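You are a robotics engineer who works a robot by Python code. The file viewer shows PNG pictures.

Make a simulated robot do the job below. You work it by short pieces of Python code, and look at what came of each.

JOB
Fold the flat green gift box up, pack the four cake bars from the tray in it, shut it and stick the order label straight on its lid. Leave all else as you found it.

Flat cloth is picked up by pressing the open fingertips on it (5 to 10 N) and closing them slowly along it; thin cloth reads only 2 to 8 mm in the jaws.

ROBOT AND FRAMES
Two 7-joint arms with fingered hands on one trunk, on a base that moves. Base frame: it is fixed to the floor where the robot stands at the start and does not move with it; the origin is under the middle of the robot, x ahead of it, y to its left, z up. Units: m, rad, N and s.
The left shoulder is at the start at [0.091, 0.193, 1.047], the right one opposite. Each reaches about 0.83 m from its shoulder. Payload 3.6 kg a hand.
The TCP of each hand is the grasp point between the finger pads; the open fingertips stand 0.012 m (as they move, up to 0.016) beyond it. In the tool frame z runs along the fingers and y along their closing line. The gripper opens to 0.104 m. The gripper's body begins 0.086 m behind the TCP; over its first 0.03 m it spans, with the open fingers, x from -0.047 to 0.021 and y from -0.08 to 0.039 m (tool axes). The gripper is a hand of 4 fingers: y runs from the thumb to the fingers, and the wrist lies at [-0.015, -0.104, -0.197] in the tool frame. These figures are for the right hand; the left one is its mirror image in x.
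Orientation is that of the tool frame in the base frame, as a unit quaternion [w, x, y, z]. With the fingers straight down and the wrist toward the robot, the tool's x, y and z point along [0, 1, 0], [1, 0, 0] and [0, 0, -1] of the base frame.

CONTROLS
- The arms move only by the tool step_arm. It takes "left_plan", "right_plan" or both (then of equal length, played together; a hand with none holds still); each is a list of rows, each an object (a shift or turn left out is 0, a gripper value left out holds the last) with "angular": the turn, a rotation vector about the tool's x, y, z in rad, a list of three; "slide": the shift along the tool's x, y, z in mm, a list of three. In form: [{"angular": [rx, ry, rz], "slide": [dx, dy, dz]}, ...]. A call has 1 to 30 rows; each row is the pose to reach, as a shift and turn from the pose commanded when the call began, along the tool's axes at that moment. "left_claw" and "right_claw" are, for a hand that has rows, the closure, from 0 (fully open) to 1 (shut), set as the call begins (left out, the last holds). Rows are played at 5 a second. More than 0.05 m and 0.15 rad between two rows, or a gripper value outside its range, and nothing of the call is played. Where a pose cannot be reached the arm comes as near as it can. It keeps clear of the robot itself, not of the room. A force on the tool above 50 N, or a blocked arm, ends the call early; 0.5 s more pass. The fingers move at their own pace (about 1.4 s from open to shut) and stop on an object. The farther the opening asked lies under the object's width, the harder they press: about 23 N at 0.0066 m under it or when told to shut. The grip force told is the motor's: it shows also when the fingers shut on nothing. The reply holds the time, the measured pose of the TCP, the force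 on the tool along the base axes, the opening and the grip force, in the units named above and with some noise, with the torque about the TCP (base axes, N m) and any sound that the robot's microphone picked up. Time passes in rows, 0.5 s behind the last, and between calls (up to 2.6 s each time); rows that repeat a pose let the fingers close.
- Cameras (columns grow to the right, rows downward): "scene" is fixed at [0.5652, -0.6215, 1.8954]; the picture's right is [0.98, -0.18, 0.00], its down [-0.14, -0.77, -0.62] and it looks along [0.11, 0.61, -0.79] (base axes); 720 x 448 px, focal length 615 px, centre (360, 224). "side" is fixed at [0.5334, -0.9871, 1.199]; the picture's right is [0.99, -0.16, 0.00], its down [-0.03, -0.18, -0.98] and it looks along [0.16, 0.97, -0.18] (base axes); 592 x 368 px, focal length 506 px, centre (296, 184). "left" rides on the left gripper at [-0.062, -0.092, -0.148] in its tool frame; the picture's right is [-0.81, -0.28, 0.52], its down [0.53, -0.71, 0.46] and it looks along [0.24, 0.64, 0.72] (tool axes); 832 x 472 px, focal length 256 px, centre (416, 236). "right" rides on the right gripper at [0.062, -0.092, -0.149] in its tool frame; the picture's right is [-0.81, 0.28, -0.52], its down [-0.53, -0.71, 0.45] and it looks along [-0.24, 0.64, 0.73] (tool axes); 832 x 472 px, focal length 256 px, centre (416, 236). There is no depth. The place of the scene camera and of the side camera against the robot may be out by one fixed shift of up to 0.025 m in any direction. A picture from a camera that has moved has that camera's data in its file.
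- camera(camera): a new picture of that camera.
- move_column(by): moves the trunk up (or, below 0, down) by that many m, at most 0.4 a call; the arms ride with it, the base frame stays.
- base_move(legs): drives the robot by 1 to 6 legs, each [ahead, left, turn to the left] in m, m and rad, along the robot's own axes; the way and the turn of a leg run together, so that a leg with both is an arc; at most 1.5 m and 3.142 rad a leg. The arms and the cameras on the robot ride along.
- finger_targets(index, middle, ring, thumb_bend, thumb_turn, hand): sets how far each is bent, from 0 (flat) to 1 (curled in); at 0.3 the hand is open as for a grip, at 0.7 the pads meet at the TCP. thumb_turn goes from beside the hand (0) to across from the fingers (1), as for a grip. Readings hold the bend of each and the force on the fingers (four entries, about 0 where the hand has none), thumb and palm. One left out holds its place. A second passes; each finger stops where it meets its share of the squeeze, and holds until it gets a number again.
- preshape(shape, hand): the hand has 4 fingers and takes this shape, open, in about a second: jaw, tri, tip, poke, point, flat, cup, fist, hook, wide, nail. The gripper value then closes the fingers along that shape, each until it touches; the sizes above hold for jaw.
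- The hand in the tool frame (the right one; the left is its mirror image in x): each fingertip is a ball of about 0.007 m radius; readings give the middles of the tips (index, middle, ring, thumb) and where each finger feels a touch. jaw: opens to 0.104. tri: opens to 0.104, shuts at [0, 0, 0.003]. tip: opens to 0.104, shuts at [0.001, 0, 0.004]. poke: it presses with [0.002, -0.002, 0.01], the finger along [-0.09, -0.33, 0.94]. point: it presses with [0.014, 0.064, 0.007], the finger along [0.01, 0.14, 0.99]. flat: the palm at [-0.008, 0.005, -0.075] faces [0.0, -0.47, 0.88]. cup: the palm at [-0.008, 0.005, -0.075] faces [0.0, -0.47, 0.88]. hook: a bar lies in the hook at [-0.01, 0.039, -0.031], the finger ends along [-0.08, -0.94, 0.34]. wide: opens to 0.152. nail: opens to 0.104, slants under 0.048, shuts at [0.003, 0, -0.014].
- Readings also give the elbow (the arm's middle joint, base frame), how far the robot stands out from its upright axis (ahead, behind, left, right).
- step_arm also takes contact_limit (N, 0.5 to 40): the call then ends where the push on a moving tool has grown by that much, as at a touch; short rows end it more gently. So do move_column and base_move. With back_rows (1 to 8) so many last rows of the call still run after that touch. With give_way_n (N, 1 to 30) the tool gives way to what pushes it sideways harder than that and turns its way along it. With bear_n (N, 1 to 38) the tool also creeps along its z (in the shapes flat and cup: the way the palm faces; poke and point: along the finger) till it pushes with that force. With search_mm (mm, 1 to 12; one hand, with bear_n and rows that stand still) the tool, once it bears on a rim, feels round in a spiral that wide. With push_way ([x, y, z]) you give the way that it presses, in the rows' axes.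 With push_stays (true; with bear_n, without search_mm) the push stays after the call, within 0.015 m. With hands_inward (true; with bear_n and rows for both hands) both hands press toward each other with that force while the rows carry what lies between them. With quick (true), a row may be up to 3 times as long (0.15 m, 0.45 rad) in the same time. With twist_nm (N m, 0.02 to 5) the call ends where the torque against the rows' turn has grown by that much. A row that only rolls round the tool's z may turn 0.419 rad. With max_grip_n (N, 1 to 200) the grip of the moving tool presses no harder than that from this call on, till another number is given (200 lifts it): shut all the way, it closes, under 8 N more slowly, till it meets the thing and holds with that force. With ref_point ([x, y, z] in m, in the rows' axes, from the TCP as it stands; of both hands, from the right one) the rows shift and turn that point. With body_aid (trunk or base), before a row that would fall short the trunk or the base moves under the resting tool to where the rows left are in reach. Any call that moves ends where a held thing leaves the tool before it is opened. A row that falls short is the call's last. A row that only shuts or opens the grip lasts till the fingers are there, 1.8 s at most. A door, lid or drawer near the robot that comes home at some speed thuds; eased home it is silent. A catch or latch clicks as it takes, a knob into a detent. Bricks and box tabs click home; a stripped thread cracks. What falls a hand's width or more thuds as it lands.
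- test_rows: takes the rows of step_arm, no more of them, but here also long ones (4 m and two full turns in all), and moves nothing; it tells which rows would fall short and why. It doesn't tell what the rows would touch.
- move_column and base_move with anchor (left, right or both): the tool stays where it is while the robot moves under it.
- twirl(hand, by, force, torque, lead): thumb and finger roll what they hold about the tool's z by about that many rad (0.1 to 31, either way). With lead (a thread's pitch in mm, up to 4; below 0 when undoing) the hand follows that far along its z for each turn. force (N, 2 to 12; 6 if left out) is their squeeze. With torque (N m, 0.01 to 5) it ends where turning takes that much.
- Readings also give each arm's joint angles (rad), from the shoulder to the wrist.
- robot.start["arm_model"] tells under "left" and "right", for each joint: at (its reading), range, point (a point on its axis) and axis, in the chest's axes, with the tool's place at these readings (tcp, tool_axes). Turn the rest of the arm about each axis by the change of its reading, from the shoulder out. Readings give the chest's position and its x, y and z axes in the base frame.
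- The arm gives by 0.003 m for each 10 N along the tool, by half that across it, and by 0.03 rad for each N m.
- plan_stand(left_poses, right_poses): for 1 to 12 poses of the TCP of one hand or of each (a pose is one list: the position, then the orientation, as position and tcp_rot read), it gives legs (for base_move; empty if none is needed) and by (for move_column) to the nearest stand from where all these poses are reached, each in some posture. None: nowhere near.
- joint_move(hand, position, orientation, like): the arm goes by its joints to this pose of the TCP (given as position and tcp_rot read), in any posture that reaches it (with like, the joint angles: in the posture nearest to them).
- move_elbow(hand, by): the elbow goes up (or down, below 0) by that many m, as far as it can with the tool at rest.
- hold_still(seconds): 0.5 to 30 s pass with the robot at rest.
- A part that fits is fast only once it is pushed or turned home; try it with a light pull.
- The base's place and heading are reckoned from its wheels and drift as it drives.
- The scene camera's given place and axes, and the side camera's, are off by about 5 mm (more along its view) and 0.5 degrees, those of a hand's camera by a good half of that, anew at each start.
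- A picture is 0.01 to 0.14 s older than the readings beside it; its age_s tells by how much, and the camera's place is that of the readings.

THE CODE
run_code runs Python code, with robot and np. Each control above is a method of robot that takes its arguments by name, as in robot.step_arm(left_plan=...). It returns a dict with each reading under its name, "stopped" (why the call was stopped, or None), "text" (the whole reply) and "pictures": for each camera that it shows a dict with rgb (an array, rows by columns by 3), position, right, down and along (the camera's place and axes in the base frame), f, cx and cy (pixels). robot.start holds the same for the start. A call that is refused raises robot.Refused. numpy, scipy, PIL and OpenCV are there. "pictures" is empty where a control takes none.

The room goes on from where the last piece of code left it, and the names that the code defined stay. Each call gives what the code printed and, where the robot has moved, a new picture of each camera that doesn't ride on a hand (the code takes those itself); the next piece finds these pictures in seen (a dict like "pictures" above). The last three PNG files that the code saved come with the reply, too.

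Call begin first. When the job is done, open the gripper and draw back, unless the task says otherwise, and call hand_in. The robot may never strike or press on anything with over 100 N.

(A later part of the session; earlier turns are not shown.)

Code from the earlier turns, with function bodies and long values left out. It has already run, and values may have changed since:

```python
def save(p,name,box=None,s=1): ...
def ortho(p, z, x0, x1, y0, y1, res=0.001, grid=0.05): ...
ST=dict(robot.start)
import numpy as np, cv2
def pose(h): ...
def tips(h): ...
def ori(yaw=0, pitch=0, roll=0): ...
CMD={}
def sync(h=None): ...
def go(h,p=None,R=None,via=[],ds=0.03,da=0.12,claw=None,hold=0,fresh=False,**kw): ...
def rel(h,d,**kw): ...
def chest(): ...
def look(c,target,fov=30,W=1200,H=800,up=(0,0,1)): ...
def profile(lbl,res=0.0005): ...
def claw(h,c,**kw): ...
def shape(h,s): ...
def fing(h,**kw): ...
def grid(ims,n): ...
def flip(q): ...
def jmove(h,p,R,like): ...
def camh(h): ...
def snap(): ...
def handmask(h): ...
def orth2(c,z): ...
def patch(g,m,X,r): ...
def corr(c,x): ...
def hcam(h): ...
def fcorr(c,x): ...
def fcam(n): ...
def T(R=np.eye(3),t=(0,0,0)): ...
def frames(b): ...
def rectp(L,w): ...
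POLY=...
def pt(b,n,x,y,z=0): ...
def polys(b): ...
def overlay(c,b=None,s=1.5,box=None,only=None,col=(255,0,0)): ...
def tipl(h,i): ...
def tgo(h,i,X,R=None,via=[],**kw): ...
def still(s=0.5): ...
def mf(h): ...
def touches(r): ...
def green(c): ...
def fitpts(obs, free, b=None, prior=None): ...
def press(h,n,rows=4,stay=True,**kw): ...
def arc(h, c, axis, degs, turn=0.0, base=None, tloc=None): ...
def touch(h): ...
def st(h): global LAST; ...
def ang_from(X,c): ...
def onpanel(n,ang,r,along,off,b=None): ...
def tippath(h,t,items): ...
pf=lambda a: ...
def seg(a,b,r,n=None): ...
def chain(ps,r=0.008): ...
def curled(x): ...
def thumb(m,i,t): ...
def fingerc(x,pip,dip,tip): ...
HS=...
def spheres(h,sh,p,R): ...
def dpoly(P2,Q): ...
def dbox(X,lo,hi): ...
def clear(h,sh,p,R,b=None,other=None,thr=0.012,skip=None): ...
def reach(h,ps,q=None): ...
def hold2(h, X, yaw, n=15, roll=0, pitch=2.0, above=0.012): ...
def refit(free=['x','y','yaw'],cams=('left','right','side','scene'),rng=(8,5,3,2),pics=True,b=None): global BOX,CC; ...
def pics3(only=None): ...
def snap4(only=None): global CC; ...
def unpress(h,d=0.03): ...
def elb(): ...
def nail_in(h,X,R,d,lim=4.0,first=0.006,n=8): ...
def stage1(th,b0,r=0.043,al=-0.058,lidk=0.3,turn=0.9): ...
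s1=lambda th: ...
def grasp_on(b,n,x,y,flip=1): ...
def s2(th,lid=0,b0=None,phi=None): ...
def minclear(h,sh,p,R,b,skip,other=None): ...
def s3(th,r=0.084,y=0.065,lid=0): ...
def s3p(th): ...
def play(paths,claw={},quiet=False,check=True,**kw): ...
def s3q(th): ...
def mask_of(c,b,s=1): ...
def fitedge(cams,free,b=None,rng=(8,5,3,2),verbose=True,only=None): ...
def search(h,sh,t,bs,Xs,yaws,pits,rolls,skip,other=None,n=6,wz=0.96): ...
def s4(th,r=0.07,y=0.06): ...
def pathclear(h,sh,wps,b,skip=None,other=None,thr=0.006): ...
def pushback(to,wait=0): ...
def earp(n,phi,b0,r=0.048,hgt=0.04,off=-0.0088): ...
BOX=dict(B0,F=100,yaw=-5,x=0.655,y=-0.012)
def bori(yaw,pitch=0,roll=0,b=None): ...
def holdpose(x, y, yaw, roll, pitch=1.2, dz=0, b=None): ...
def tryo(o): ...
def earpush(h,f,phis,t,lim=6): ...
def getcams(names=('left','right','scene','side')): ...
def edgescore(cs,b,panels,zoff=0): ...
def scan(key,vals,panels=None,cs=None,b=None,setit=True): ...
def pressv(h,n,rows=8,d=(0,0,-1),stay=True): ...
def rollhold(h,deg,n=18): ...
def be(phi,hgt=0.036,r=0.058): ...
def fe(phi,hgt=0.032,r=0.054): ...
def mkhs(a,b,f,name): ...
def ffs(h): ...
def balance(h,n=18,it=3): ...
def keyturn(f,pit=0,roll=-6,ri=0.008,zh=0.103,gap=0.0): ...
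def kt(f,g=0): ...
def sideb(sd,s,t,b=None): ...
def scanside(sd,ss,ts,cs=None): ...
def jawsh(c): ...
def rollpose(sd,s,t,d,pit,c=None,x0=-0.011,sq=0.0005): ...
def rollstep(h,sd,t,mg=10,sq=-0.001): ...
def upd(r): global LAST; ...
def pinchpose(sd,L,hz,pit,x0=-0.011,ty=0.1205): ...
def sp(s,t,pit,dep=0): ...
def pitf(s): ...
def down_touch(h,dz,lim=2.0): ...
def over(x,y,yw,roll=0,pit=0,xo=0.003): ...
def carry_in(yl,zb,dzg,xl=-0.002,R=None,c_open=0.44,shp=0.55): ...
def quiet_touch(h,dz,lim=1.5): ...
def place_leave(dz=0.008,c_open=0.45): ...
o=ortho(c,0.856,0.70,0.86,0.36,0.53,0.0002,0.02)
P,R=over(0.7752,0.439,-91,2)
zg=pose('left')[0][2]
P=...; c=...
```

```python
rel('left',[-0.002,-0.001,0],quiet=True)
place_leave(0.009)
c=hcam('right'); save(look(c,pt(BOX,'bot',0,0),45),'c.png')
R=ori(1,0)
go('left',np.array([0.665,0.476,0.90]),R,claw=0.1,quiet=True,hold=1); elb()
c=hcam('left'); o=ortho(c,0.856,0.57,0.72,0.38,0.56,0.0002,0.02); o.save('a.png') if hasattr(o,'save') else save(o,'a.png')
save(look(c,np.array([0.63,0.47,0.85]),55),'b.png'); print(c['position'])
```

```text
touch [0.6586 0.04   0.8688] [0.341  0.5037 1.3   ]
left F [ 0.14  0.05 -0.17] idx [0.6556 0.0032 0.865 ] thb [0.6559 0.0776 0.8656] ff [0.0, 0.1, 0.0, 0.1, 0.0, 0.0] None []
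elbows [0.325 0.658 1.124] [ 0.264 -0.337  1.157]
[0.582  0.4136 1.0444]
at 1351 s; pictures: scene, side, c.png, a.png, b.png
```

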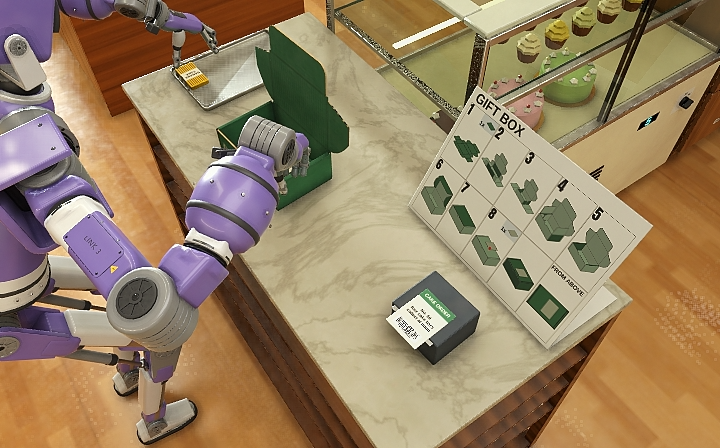

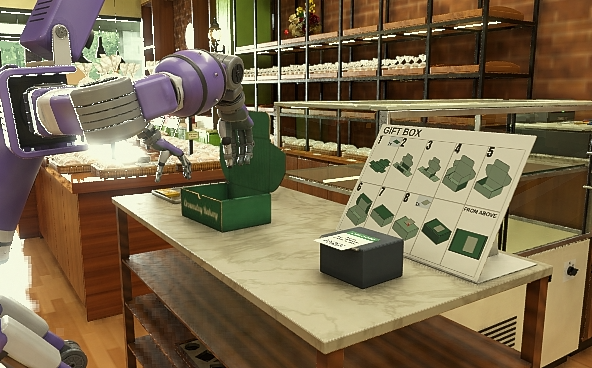

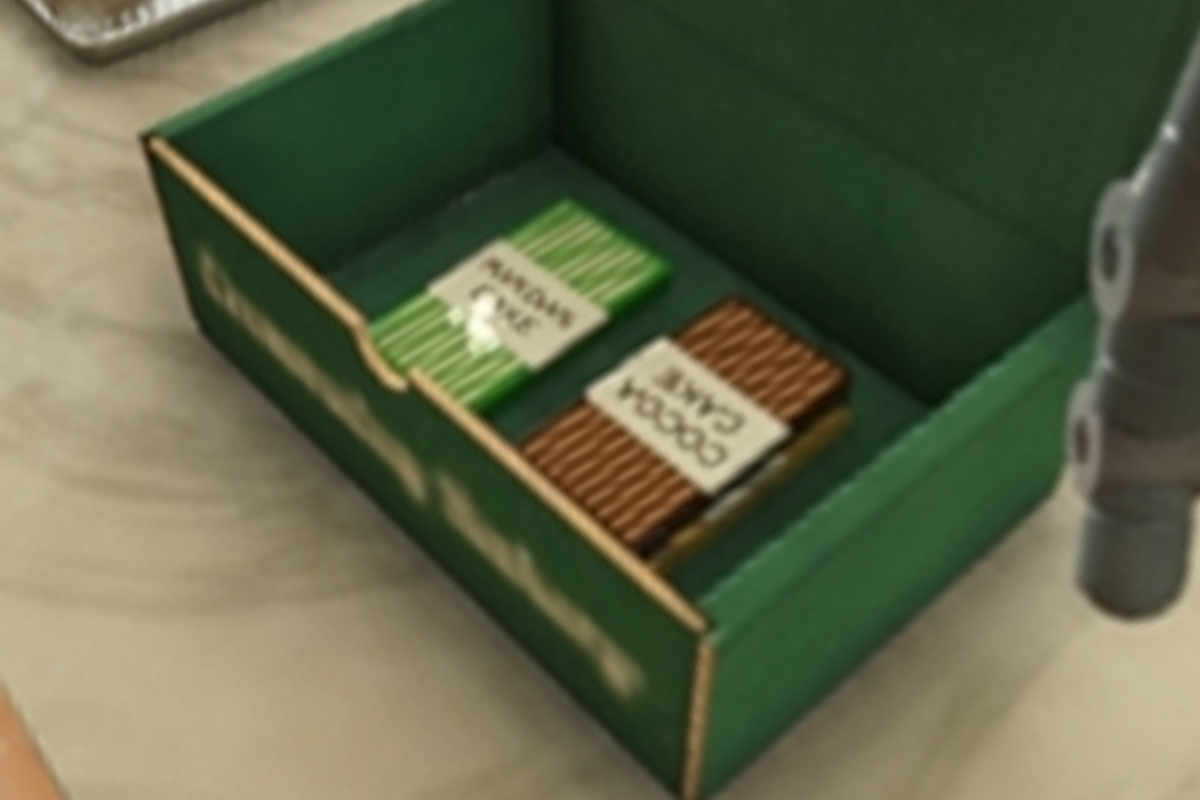

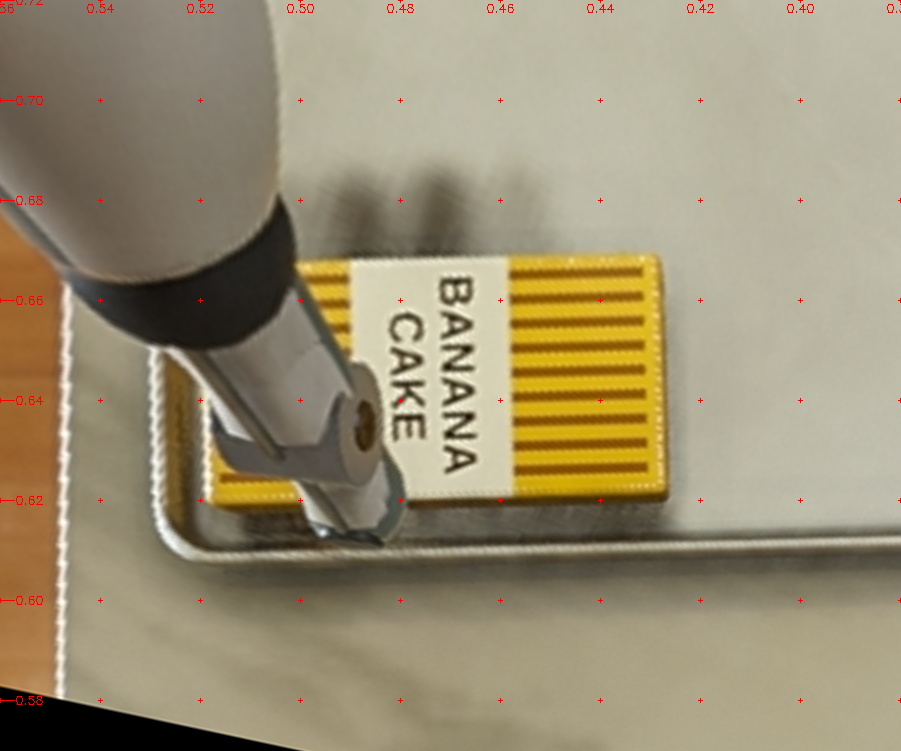

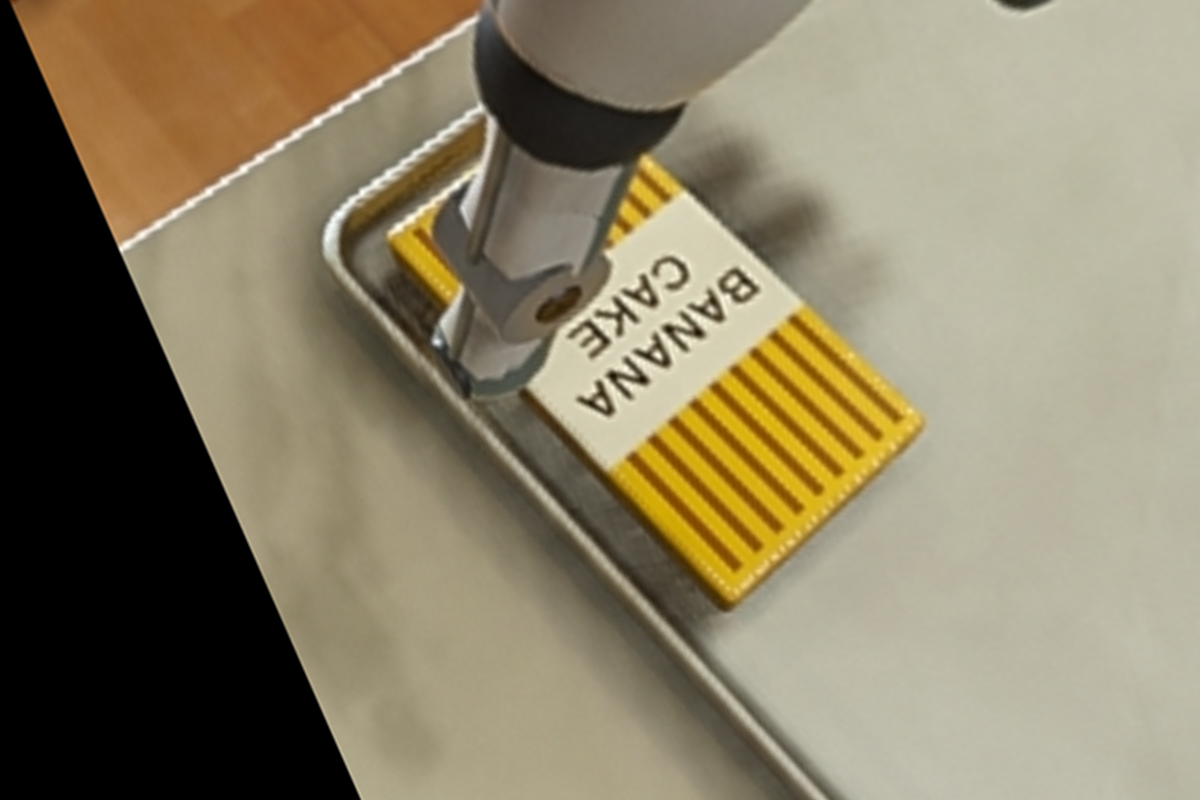

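```python
R=ori(1,0)
tgo('left',3,np.array([0.6135,0.4745,0.872]),R,quiet=True,hold=1); st('left')
quiet_touch('left',0.018,1.2); st('left')
for i in range(3):
    rel('left',[0.005,0,0.0003],ds=0.0015,quiet=True); st('left')
    z=tips('left')[3][2]
    if z>0.8548: quiet_touch('left',z-0.8535,1.0)
c=hcam('left'); o=ortho(c,0.856,0.57,0.72,0.38,0.56,0.0002,0.02); o.save('a.png') if hasattr(o,'save') else save(o,'a.png')
```

```text
left F [ 0.03 -0.   -0.21] idx [0.7228 0.4679 0.8748] thb [0.6142 0.4728 0.875 ] ff [0.0, 0.1, 0.0, 0.0, 0.1, 0.0] None []
touch [0.6679 0.4742 0.8635] [0.5228 0.4203 0.4   ]
left F [ 0.03 -0.24  0.51] idx [0.7218 0.4688 0.8595] thb [0.6139 0.4728 0.8609] ff [0.0, 0.0, 0.0, 0.0, 0.4, 0.0] left_touch: [-, -, -, [0.0001, -0.055, 0.0087]] []
left F [-0.47 -0.27  0.22] idx [0.7281 0.4699 0.8593] thb [0.6195 0.4743 0.8601] ff [0.1, 0.0, 0.0, 0.0, 0.1, 0.1] None []
no touch [0.6738 0.4752 0.8574] [-0.3978 -0.1476  0.5   ]
left F [-0.34 -0.33  0.24] idx [0.7319 0.4695 0.8536] thb [0.6233 0.4739 0.8544] ff [0.1, 0.0, 0.1, 0.1, 0.1, 0.0] None []
left F [-0.23 -0.23 -0.05] idx [0.7374 0.469  0.8537] thb [0.6288 0.4735 0.8545] ff [0.0, 0.0, 0.0, 0.1, 0.0, 0.0] None []
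at 1361 s; pictures: scene, side, a.png
```

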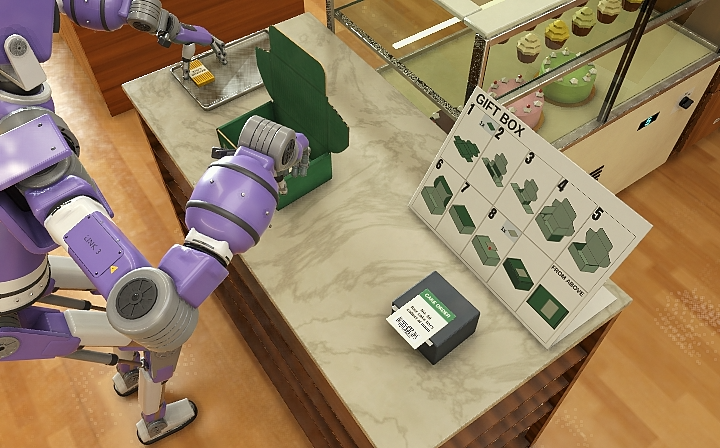

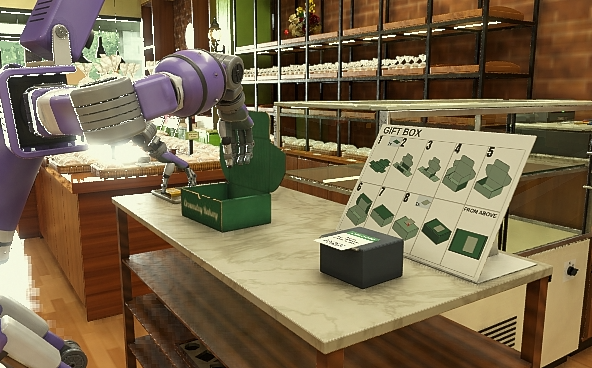

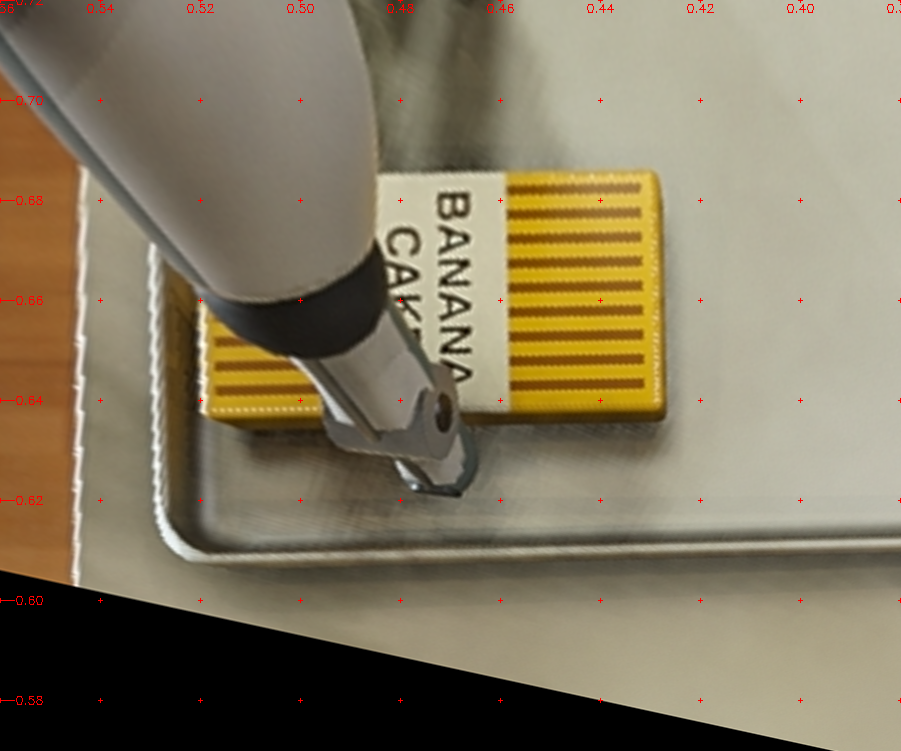

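```python
claw('left',1.0,max_grip_n=4); still(1.0); st('left'); print(ST['left_opening'])
if ST['left_opening']>0.052: still(1.5); st('left'); print(ST['left_opening'])
sync(); zg=pose('left')[0][2]
rel('left',[0,-0.004,0.03],ds=0.008,quiet=True); still(0.6); st('left'); print(ST['left_opening'])
if 0.04<ST['left_opening']<0.052:
    P=carry_in(0.041,0.843+0.0125,zg-0.8445,xl=0.0)
    c=hcam('left'); save(look(c,P,70),'b.png')
    c=hcam('right'); save(look(c,pt(BOX,'bot',0,0),45),'c.png')
```

```text
left F [-0.3  -0.14  0.18] idx [0.7323 0.4699 0.8515] thb [0.6512 0.4739 0.8545] ff [0.0, 2.2, 0.0, 0.0, 2.3, 0.0] left_touch: [-, [0.0106, 0.0239, 0.0038], -, [0.0, -0.0251, 0.0035]] []
0.0612
left F [-0.34 -0.09  0.29] idx [0.7315 0.4697 0.8509] thb [0.6511 0.4738 0.8545] ff [0.1, 2.3, 0.1, 0.0, 2.4, 0.0] left_touch: [-, [0.0113, 0.0237, 0.0043], -, [0.0, -0.0258, 0.0028]] []
0.0609
left F [ 0.17 -0.66 -0.11] idx [0.7318 0.465  0.8803] thb [0.6503 0.4693 0.8833] ff [0.0, 2.3, 0.0, 0.0, 2.2, 0.0] left_touch: [-, [0.0107, 0.0249, 0.0035], -, [0.0, -0.0256, 0.0027]] []
0.0608
at 1369 s; pictures: scene, side
```

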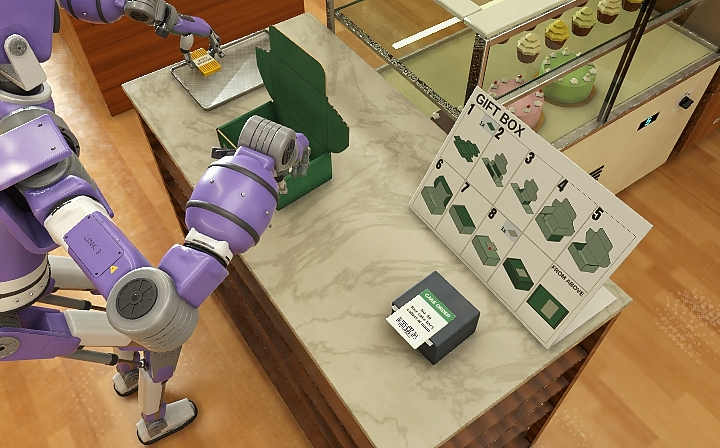

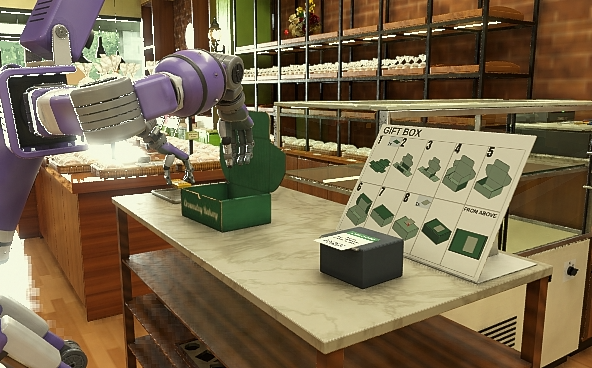

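```python
rel('left',[0,0,-0.024],ds=0.008,quiet=True)
quiet_touch('left',0.008,1.0)
claw('left',0.38); sync()
p,R=CMD['left']; p=p.copy(); p[2]=0.8585; p[1]-=0.002
go('left',p+[0,0,0.001],R,quiet=True,hold=1); go('left',p,R,quiet=True,hold=1); st('left')
claw('left',1.0,max_grip_n=4); still(0.5); st('left'); print(ST['left_opening'])
sync(); zg=pose('left')[0][2]
rel('left',[0,-0.004,0.03],ds=0.008,quiet=True); still(0.6); st('left'); print(ST['left_opening'])
if 0.04<ST['left_opening']<0.052:
    P=carry_in(0.041,0.843+0.0125,zg-0.8445,xl=-0.002)
    c=hcam('left'); save(look(c,P,70),'b.png')
    c=hcam('right'); save(look(c,pt(BOX,'bot',0,0),45),'c.png')
```

```text
touch [0.6824 0.4708 0.858 ] [-0.0266 -0.5379  0.7   ]
left F [-0.1   0.    0.28] idx [0.724  0.4637 0.8562] thb [0.6441 0.4683 0.857 ] ff [0.0, 0.0, 0.0, 0.1, 0.0, 0.0] None []
left F [-0.07  0.33  0.36] idx [0.7121 0.4631 0.8563] thb [0.6503 0.4674 0.857 ] ff [1.7, 1.9, 0.8, 0.0, 4.3, 0.1] left_touch: [[-0.0055, 0.0235, 0.0031], [0.0103, 0.0216, 0.0044], [0.0275, 0.0194, 0.0034], [0.0002, -0.0288, 0.0037]] []
0.0445
left F [-0.16  0.24 -0.19] idx [0.7128 0.461  0.8845] thb [0.6491 0.4653 0.8856] ff [1.5, 2.2, 0.7, 0.0, 4.2, 0.0] left_touch: [[-0.0062, 0.0236, 0.0051], [0.0109, 0.0221, 0.0035], [0.027, 0.0214, 0.0042], [0.0002, -0.0276, 0.0028]] []
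0.0442
{}
left F [-0.03 -0.1   0.19] idx [0.6498 0.0881 0.8694] thb [0.6517 0.1505 0.8702] ff [1.4, 2.5, 0.7, 0.0, 4.1, 0.0] left_touch: [[-0.006, 0.0237, 0.0048], [0.011, 0.0222, 0.0054], [0.0277, 0.0204, 0.0061], [0.0007, -0.0278, 0.0037]] []
0.044
at 1387 s; pictures: scene, side, b.png, c.png
```

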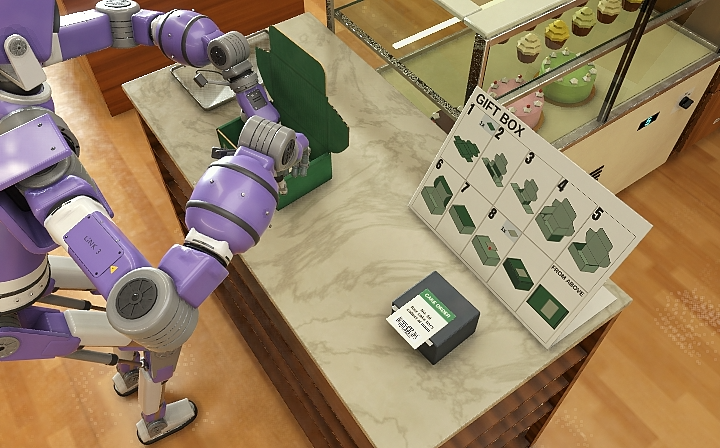

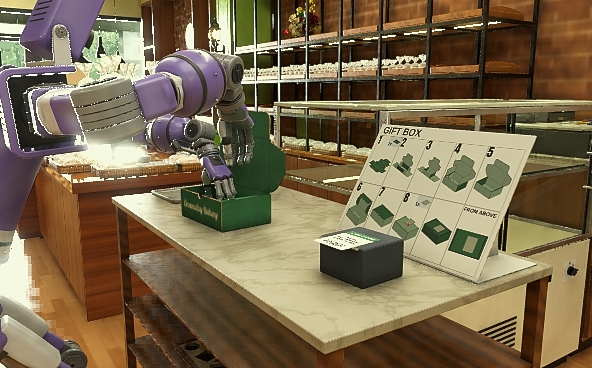

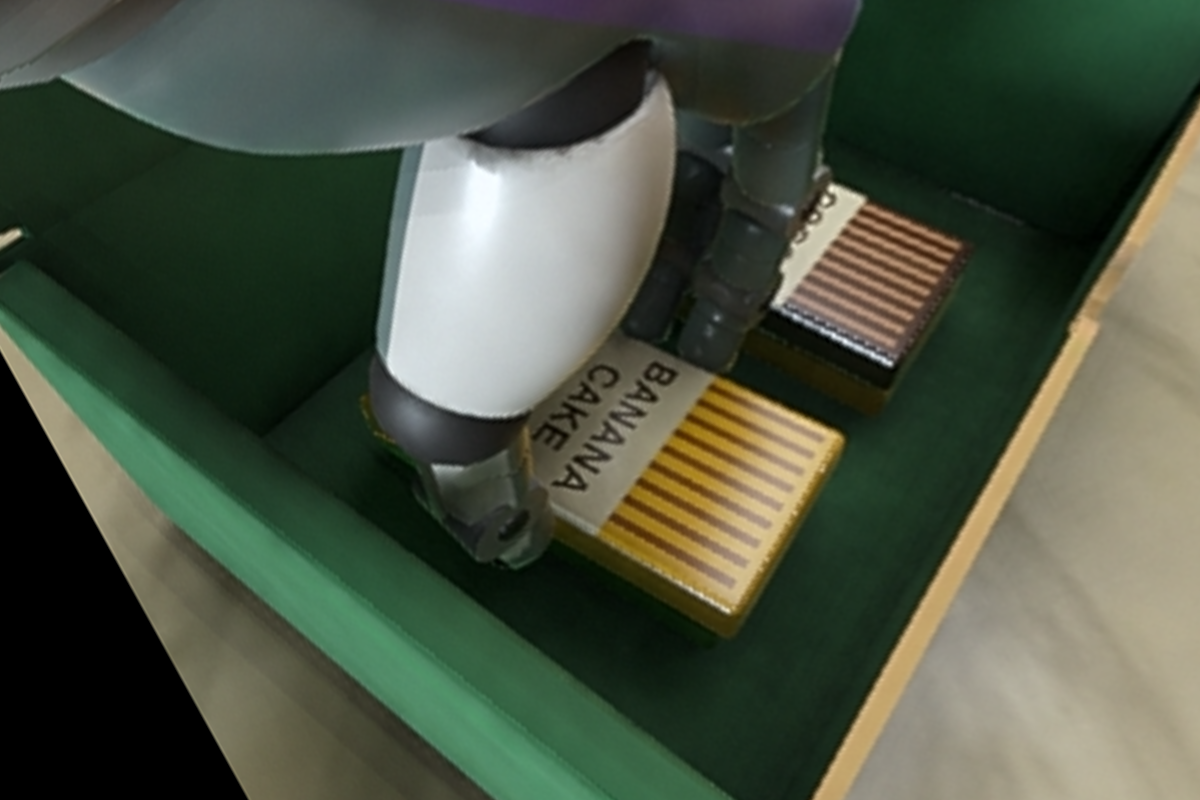

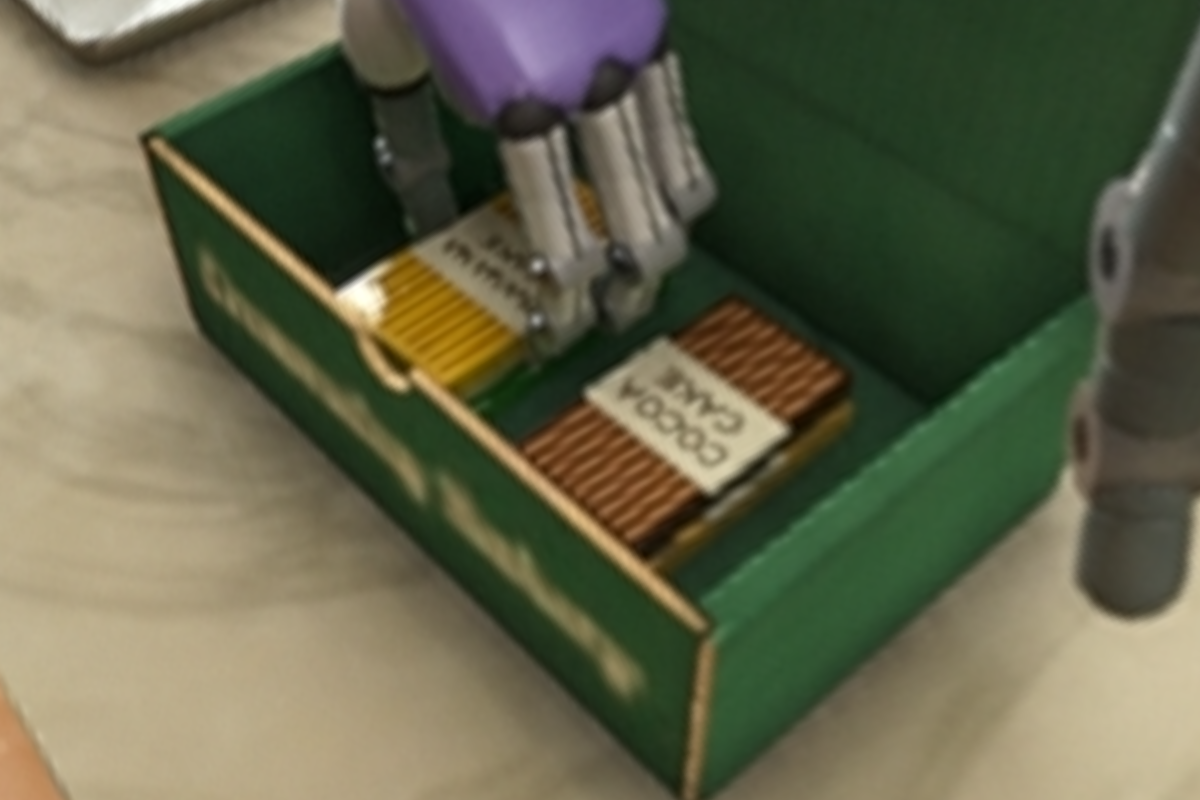

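```python
rel('left',[0.001,-0.002,0],quiet=True)
place_leave(0.009,0.47)
go('left',np.array([0.63,0.27,1.02]),ori(-70,-12),quiet=True,claw=0.0,max_grip_n=200)
refit(['x','y','yaw','B','lid'],pics=False)
c=hcam('left'); o=ortho(c,0.868,0.56,0.78,-0.06,0.22,0.0003,0.02); o.save('a.png') if hasattr(o,'save') else save(o,'a.png')
c=hcam('right'); save(look(c,pt(BOX,'bot',0,0),45),'c.png')
```

```text
touch [0.6557 0.117  0.8738] [0.7538 0.2044 1.2   ]
left F [ 0.17 -0.2  -0.4 ] idx [0.652  0.083  0.8691] thb [0.6526 0.1536 0.8704] ff [0.0, 0.1, 0.0, 0.0, 0.0, 0.0] None []
{'x': 0.6606, 'y': 0.0764, 'yaw': 4.3, 'B': 88.1, 'lid': -1.0} n [219, 268, 384, 286] med 0.53
at 1399 s; pictures: scene, side, a.png, c.png
```

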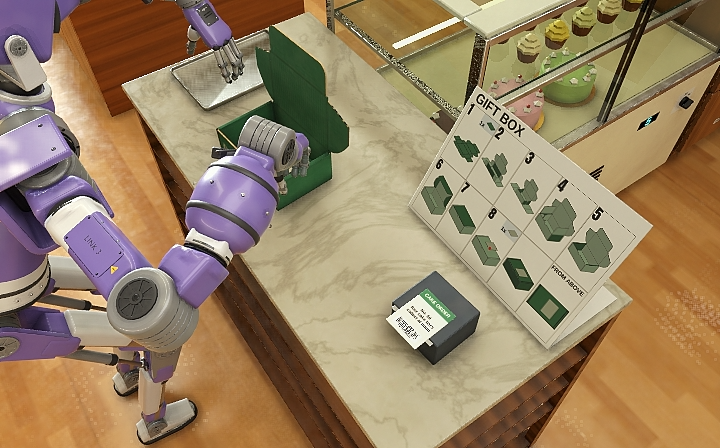

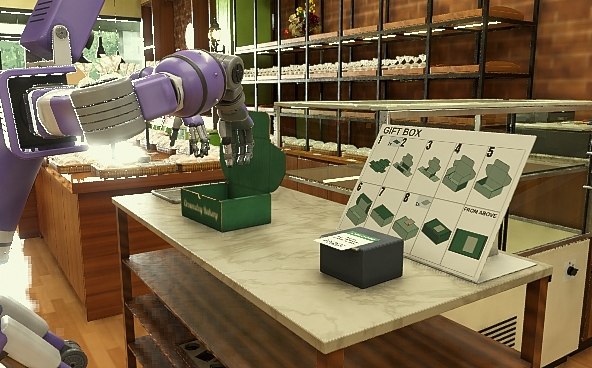

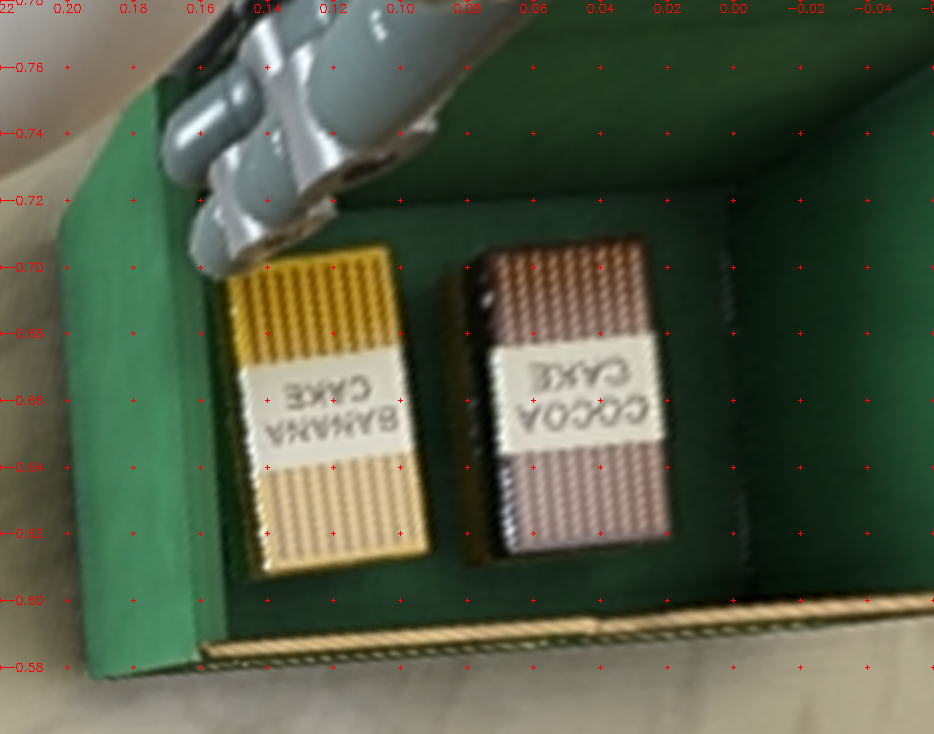

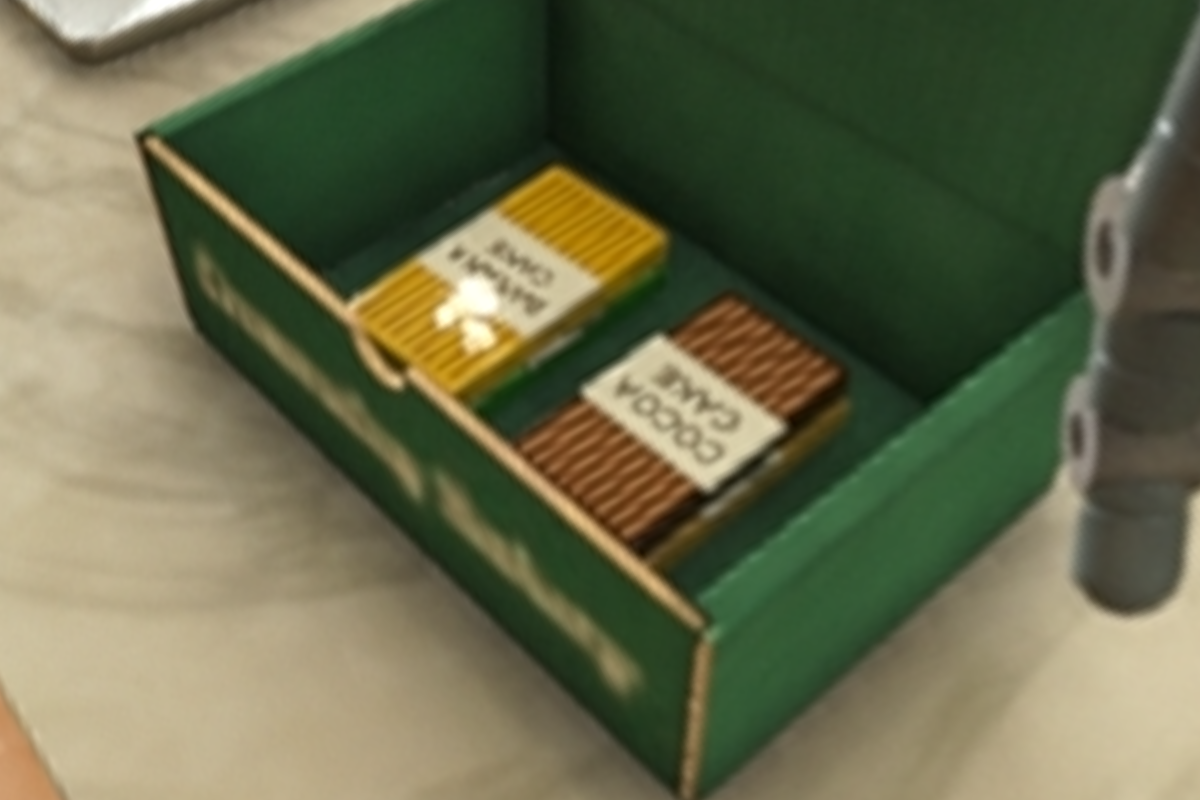

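```python
go('left',np.array([0.60,0.33,1.04]),ori(-55,0),quiet=True)
r=upd(robot.base_move(legs=[[0,-0.09,0]])); print(r['stopped']); sync(); print(chest()[0])
refit(['x','y','yaw','B','lid'],pics=False)
p,R=pinchpose('R',0.024,0.05,0,x0=-0.016,ty=0.1195)
wps=[(p+[0,0,0.07],R),(p,R)]
claw('right',0.62)
print(pathclear('right',jawsh(0.62),wps,BOX))
go('right',p,R,via=wps[:-1],ds=0.025,quiet=True)
claw('right',1.0,max_grip_n=14); st('right')
pressv('right',4,rows=5); st('right')
cs=getcams(); scan('tuck',np.arange(-10,20,1.),None,cs); refit(['x','y','yaw','B','lid'],pics=False)
def tb(lam,th):
    b=dict(BOX); b['lid']=lam; b['tuck']=th; return b
def tpose(lam,th,pit,yaw=0,d=0.056,y=0.02):
    b=tb(lam,th); X=pt(b,'tuck',d,y); R=bori(yaw,pit)
    return b,X-R@np.array([0,0,0.003]),R
TP=[(-1,3,10),(14,8,20),(13,30,35),(10,55,55),(8,80,70),(6,100,82)]
oth=('right','jaw1')+tuple(pose('right'))
print(pt(BOX,'tuck',0.056,0.02),pt(BOX,'tuck',0.056,-0.02))
q=None
for a in TP:
    b,p,R=tpose(*a); e=reach('left',[(p,R)])
    print(a,p,clear('left','jaw1',p,R,b,other=oth,thr=0.02),e, np.linalg.norm(p+R@[0.015,-0.104,-0.197]-(chest()[0]+[0.018,0.193,-0.01])))
```

```text
None
[0.2152 0.0725 1.1641]
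{'x': 0.6598, 'y': 0.0769, 'yaw': 4.1, 'B': 87.4, 'lid': -0.2} n [248, 285, 364, 237] med 0.43
{}
right F [-0.08  0.6   0.12] idx [ 0.6446 -0.0259  0.8919] thb [ 0.6513 -0.0458  0.8924] ff [7.1, 2.9, 3.8, 0.1, 13.5, 0.1] right_touch: [[0.0053, -0.0018, 0.0041], [-0.0119, -0.0021, 0.0029], [-0.028, -0.0015, 0.001], [0.0001, -0.0124, 0.0026]] []
right F [ 0.09 -0.44  3.84] idx [ 0.6437 -0.0258  0.891 ] thb [ 0.6521 -0.045   0.8921] ff [6.8, 3.6, 3.9, 0.1, 14.8, 0.1] right_touch: [[0.0069, -0.0021, 0.0042], [-0.0112, -0.0017, 0.0036], [-0.027, -0.0024, 0.0008], [0.0006, -0.0124, 0.0033]] []
tuck peaks [(1.0, 57.7), (9.0, 34.8), (14.0, 34.2), (12.0, 34.1)]
{'x': 0.6601, 'y': 0.0779, 'yaw': 3.6, 'B': 88.1, 'lid': -0.5} n [239, 178, 324, 253] med 0.47
[0.7422 0.1031 1.1153] [0.7447 0.0632 1.1153]
(-1, 3, 10) [0.7414 0.103  1.1182] {'tuck': (-8, [-6, 4, -9])} (np.float64(0.0), array([ 2.2 ,  0.43, -1.27,  1.77,  0.94, -1.7 ,  1.26])) 0.42647165071493276
(14, 8, 20) [0.6851 0.0995 1.1117] {'tuck': (-5, [-6, 4, -9])} (np.float64(0.0), array([ 2.14,  0.47, -1.26,  2.12,  0.76, -1.86,  1.45])) 0.3462765630369185
(13, 30, 35) [0.6693 0.0985 1.1015] {'tuck': (-4, [-6, 4, -9])} (np.float64(0.0), array([ 2.01,  0.46, -1.32,  2.32,  0.36, -1.98,  1.48])) 0.2939214625061252
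(10, 55, 55) [0.6627 0.0981 1.0851] {'tuck': (-4, [-6, 4, -9])} (np.float64(0.0256), array([ 1.76,  0.45, -1.47,  2.41, -0.34, -1.98,  1.35])) 0.2709082119766273
(8, 80, 70) [0.6613 0.098  1.0635] {'tuck': (-4, [11, 5, 4])} (np.float64(0.039), array([ 1.55,  0.48, -1.58,  2.32, -0.86, -1.83,  1.35])) 0.2933537259140989
(6, 100, 82) [0.6676 0.0984 1.0459] {'tuck': (-5, [0, -9, -11])} (np.float64(0.0396), array([ 1.26,  0.49, -1.44,  2.16, -1.26, -1.55,  1.41])) 0.3353605204287719
at 1423 s; pictures: scene, side
```

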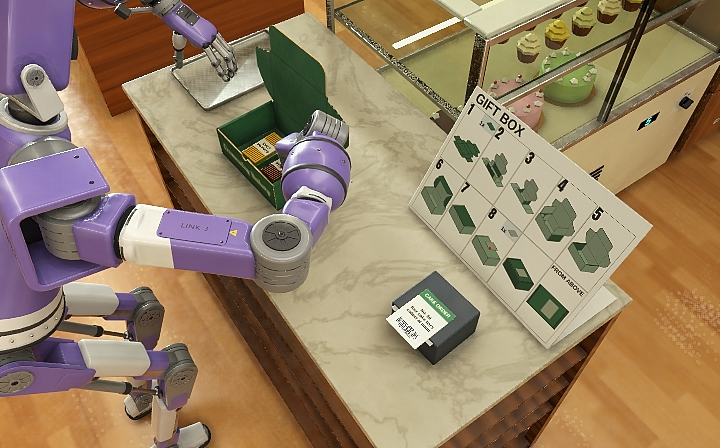

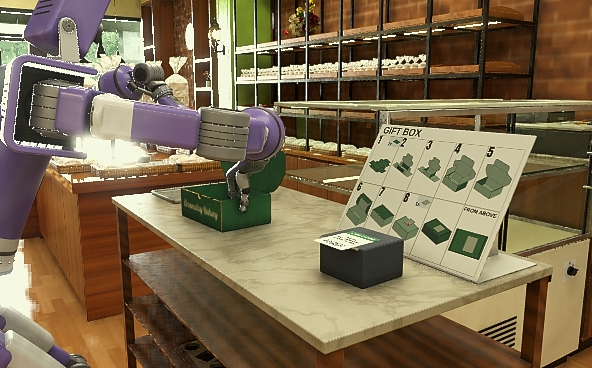

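```python
import inspect
print(BOX)
print(POLY)
print(LAST.keys())
print(HS.keys())
snap4()
```

```text
{'x': 0.6600821297518483, 'y': 0.07793166896277894, 'z': 0.841, 'yaw': 3.569719572418196, 'pitch': 0, 'roll': 0, 'F': 90.5, 'B': 88.07918172020416, 'lid': -0.5168994041432138, 'tuck': 1.0, 'eFL': 91, 'eFR': 88.0, 'eBL': 88.0, 'eBR': 89.0, 'sL': 90, 'sR': 90, 'rL': 90.0, 'rR': 90.0, 'iL': 90.0, 'iR': 90.0, 'fL': -2.0, 'fR': 3.0}
{'bot': [(-0.0735, -0.111), (0.0735, -0.111), (0.0735, 0.111), (-0.0735, 0.111)], 'F': [(0, -0.109), (0.0755, -0.109), (0.0755, 0.109), (0, 0.109)], 'B': [(0, -0.109), (0.0775, -0.109), (0.0775, 0.109), (0, 0.109)], 'lid': [(0, -0.1), (0.141, -0.1), (0.141, 0.1), (0, 0.1)], 'tuck': [(0, -0.095), (0.058, -0.095), (0.067, -0.091), (0.07, -0.082), (0.07, 0.082), (0.067, 0.091), (0.058, 0.095), (0, 0.095)], 'eFL': [(0, 0.002), (0.068, 0.002), (0.068, 0.057), (0.044, 0.07), (0, 0.074)], 'eBL': [(0, -0.002), (0.068, -0.002), (0.068, -0.057), (0.044, -0.07), (0, -0.074)], 'fL': [(0, -0.002), (0.015, -0.005), (0.033, -0.016), (0.052, -0.036), (0.068, -0.062), (0.068, -0.11), (0, -0.134)], 'sL': [(0, -0.074), (0.078, -0.074), (0.078, 0.074), (0, 0.074)], 'rL': [(0, -0.07), (0.0065, -0.07), (0.0065, 0.07), (0, 0.07)], 'iL': [(0, -0.07), (0.076, -0.067), (0.076, 0.067), (0, 0.07)], 'eFR': [(0, -0.002), (0.068, -0.002), (0.068, -0.057), (0.044, -0.07), (0, -0.074)], 'eBR': [(0, 0.002), (0.068, 0.002), (0.068, 0.057), (0.044, 0.07), (0, 0.074)], 'fR': [(0, 0.002), (0.015, 0.005), (0.033, 0.016), (0.052, 0.036), (0.068, 0.062), (0.068, 0.11), (0, 0.134)], 'sR': [(0, -0.074), (0.078, -0.074), (0.078, 0.074), (0, 0.074)], 'rR': [(0, -0.07), (0.0065, -0.07), (0.0065, 0.07), (0, 0.07)], 'iR': [(0, -0.07), (0.076, -0.067), (0.076, 0.067), (0, 0.07)]}
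dict_keys(['stopped', 'text', 'taken', 'pictures'])
dict_keys(['jaw', 'jaw1', 'tip', 'tip1', 'nailT', 'point', 'poke', 'tip25', 'tip50', 'tip64', 'jawc'])
at 1427 s; pictures: a.png, b.png, c.png
```

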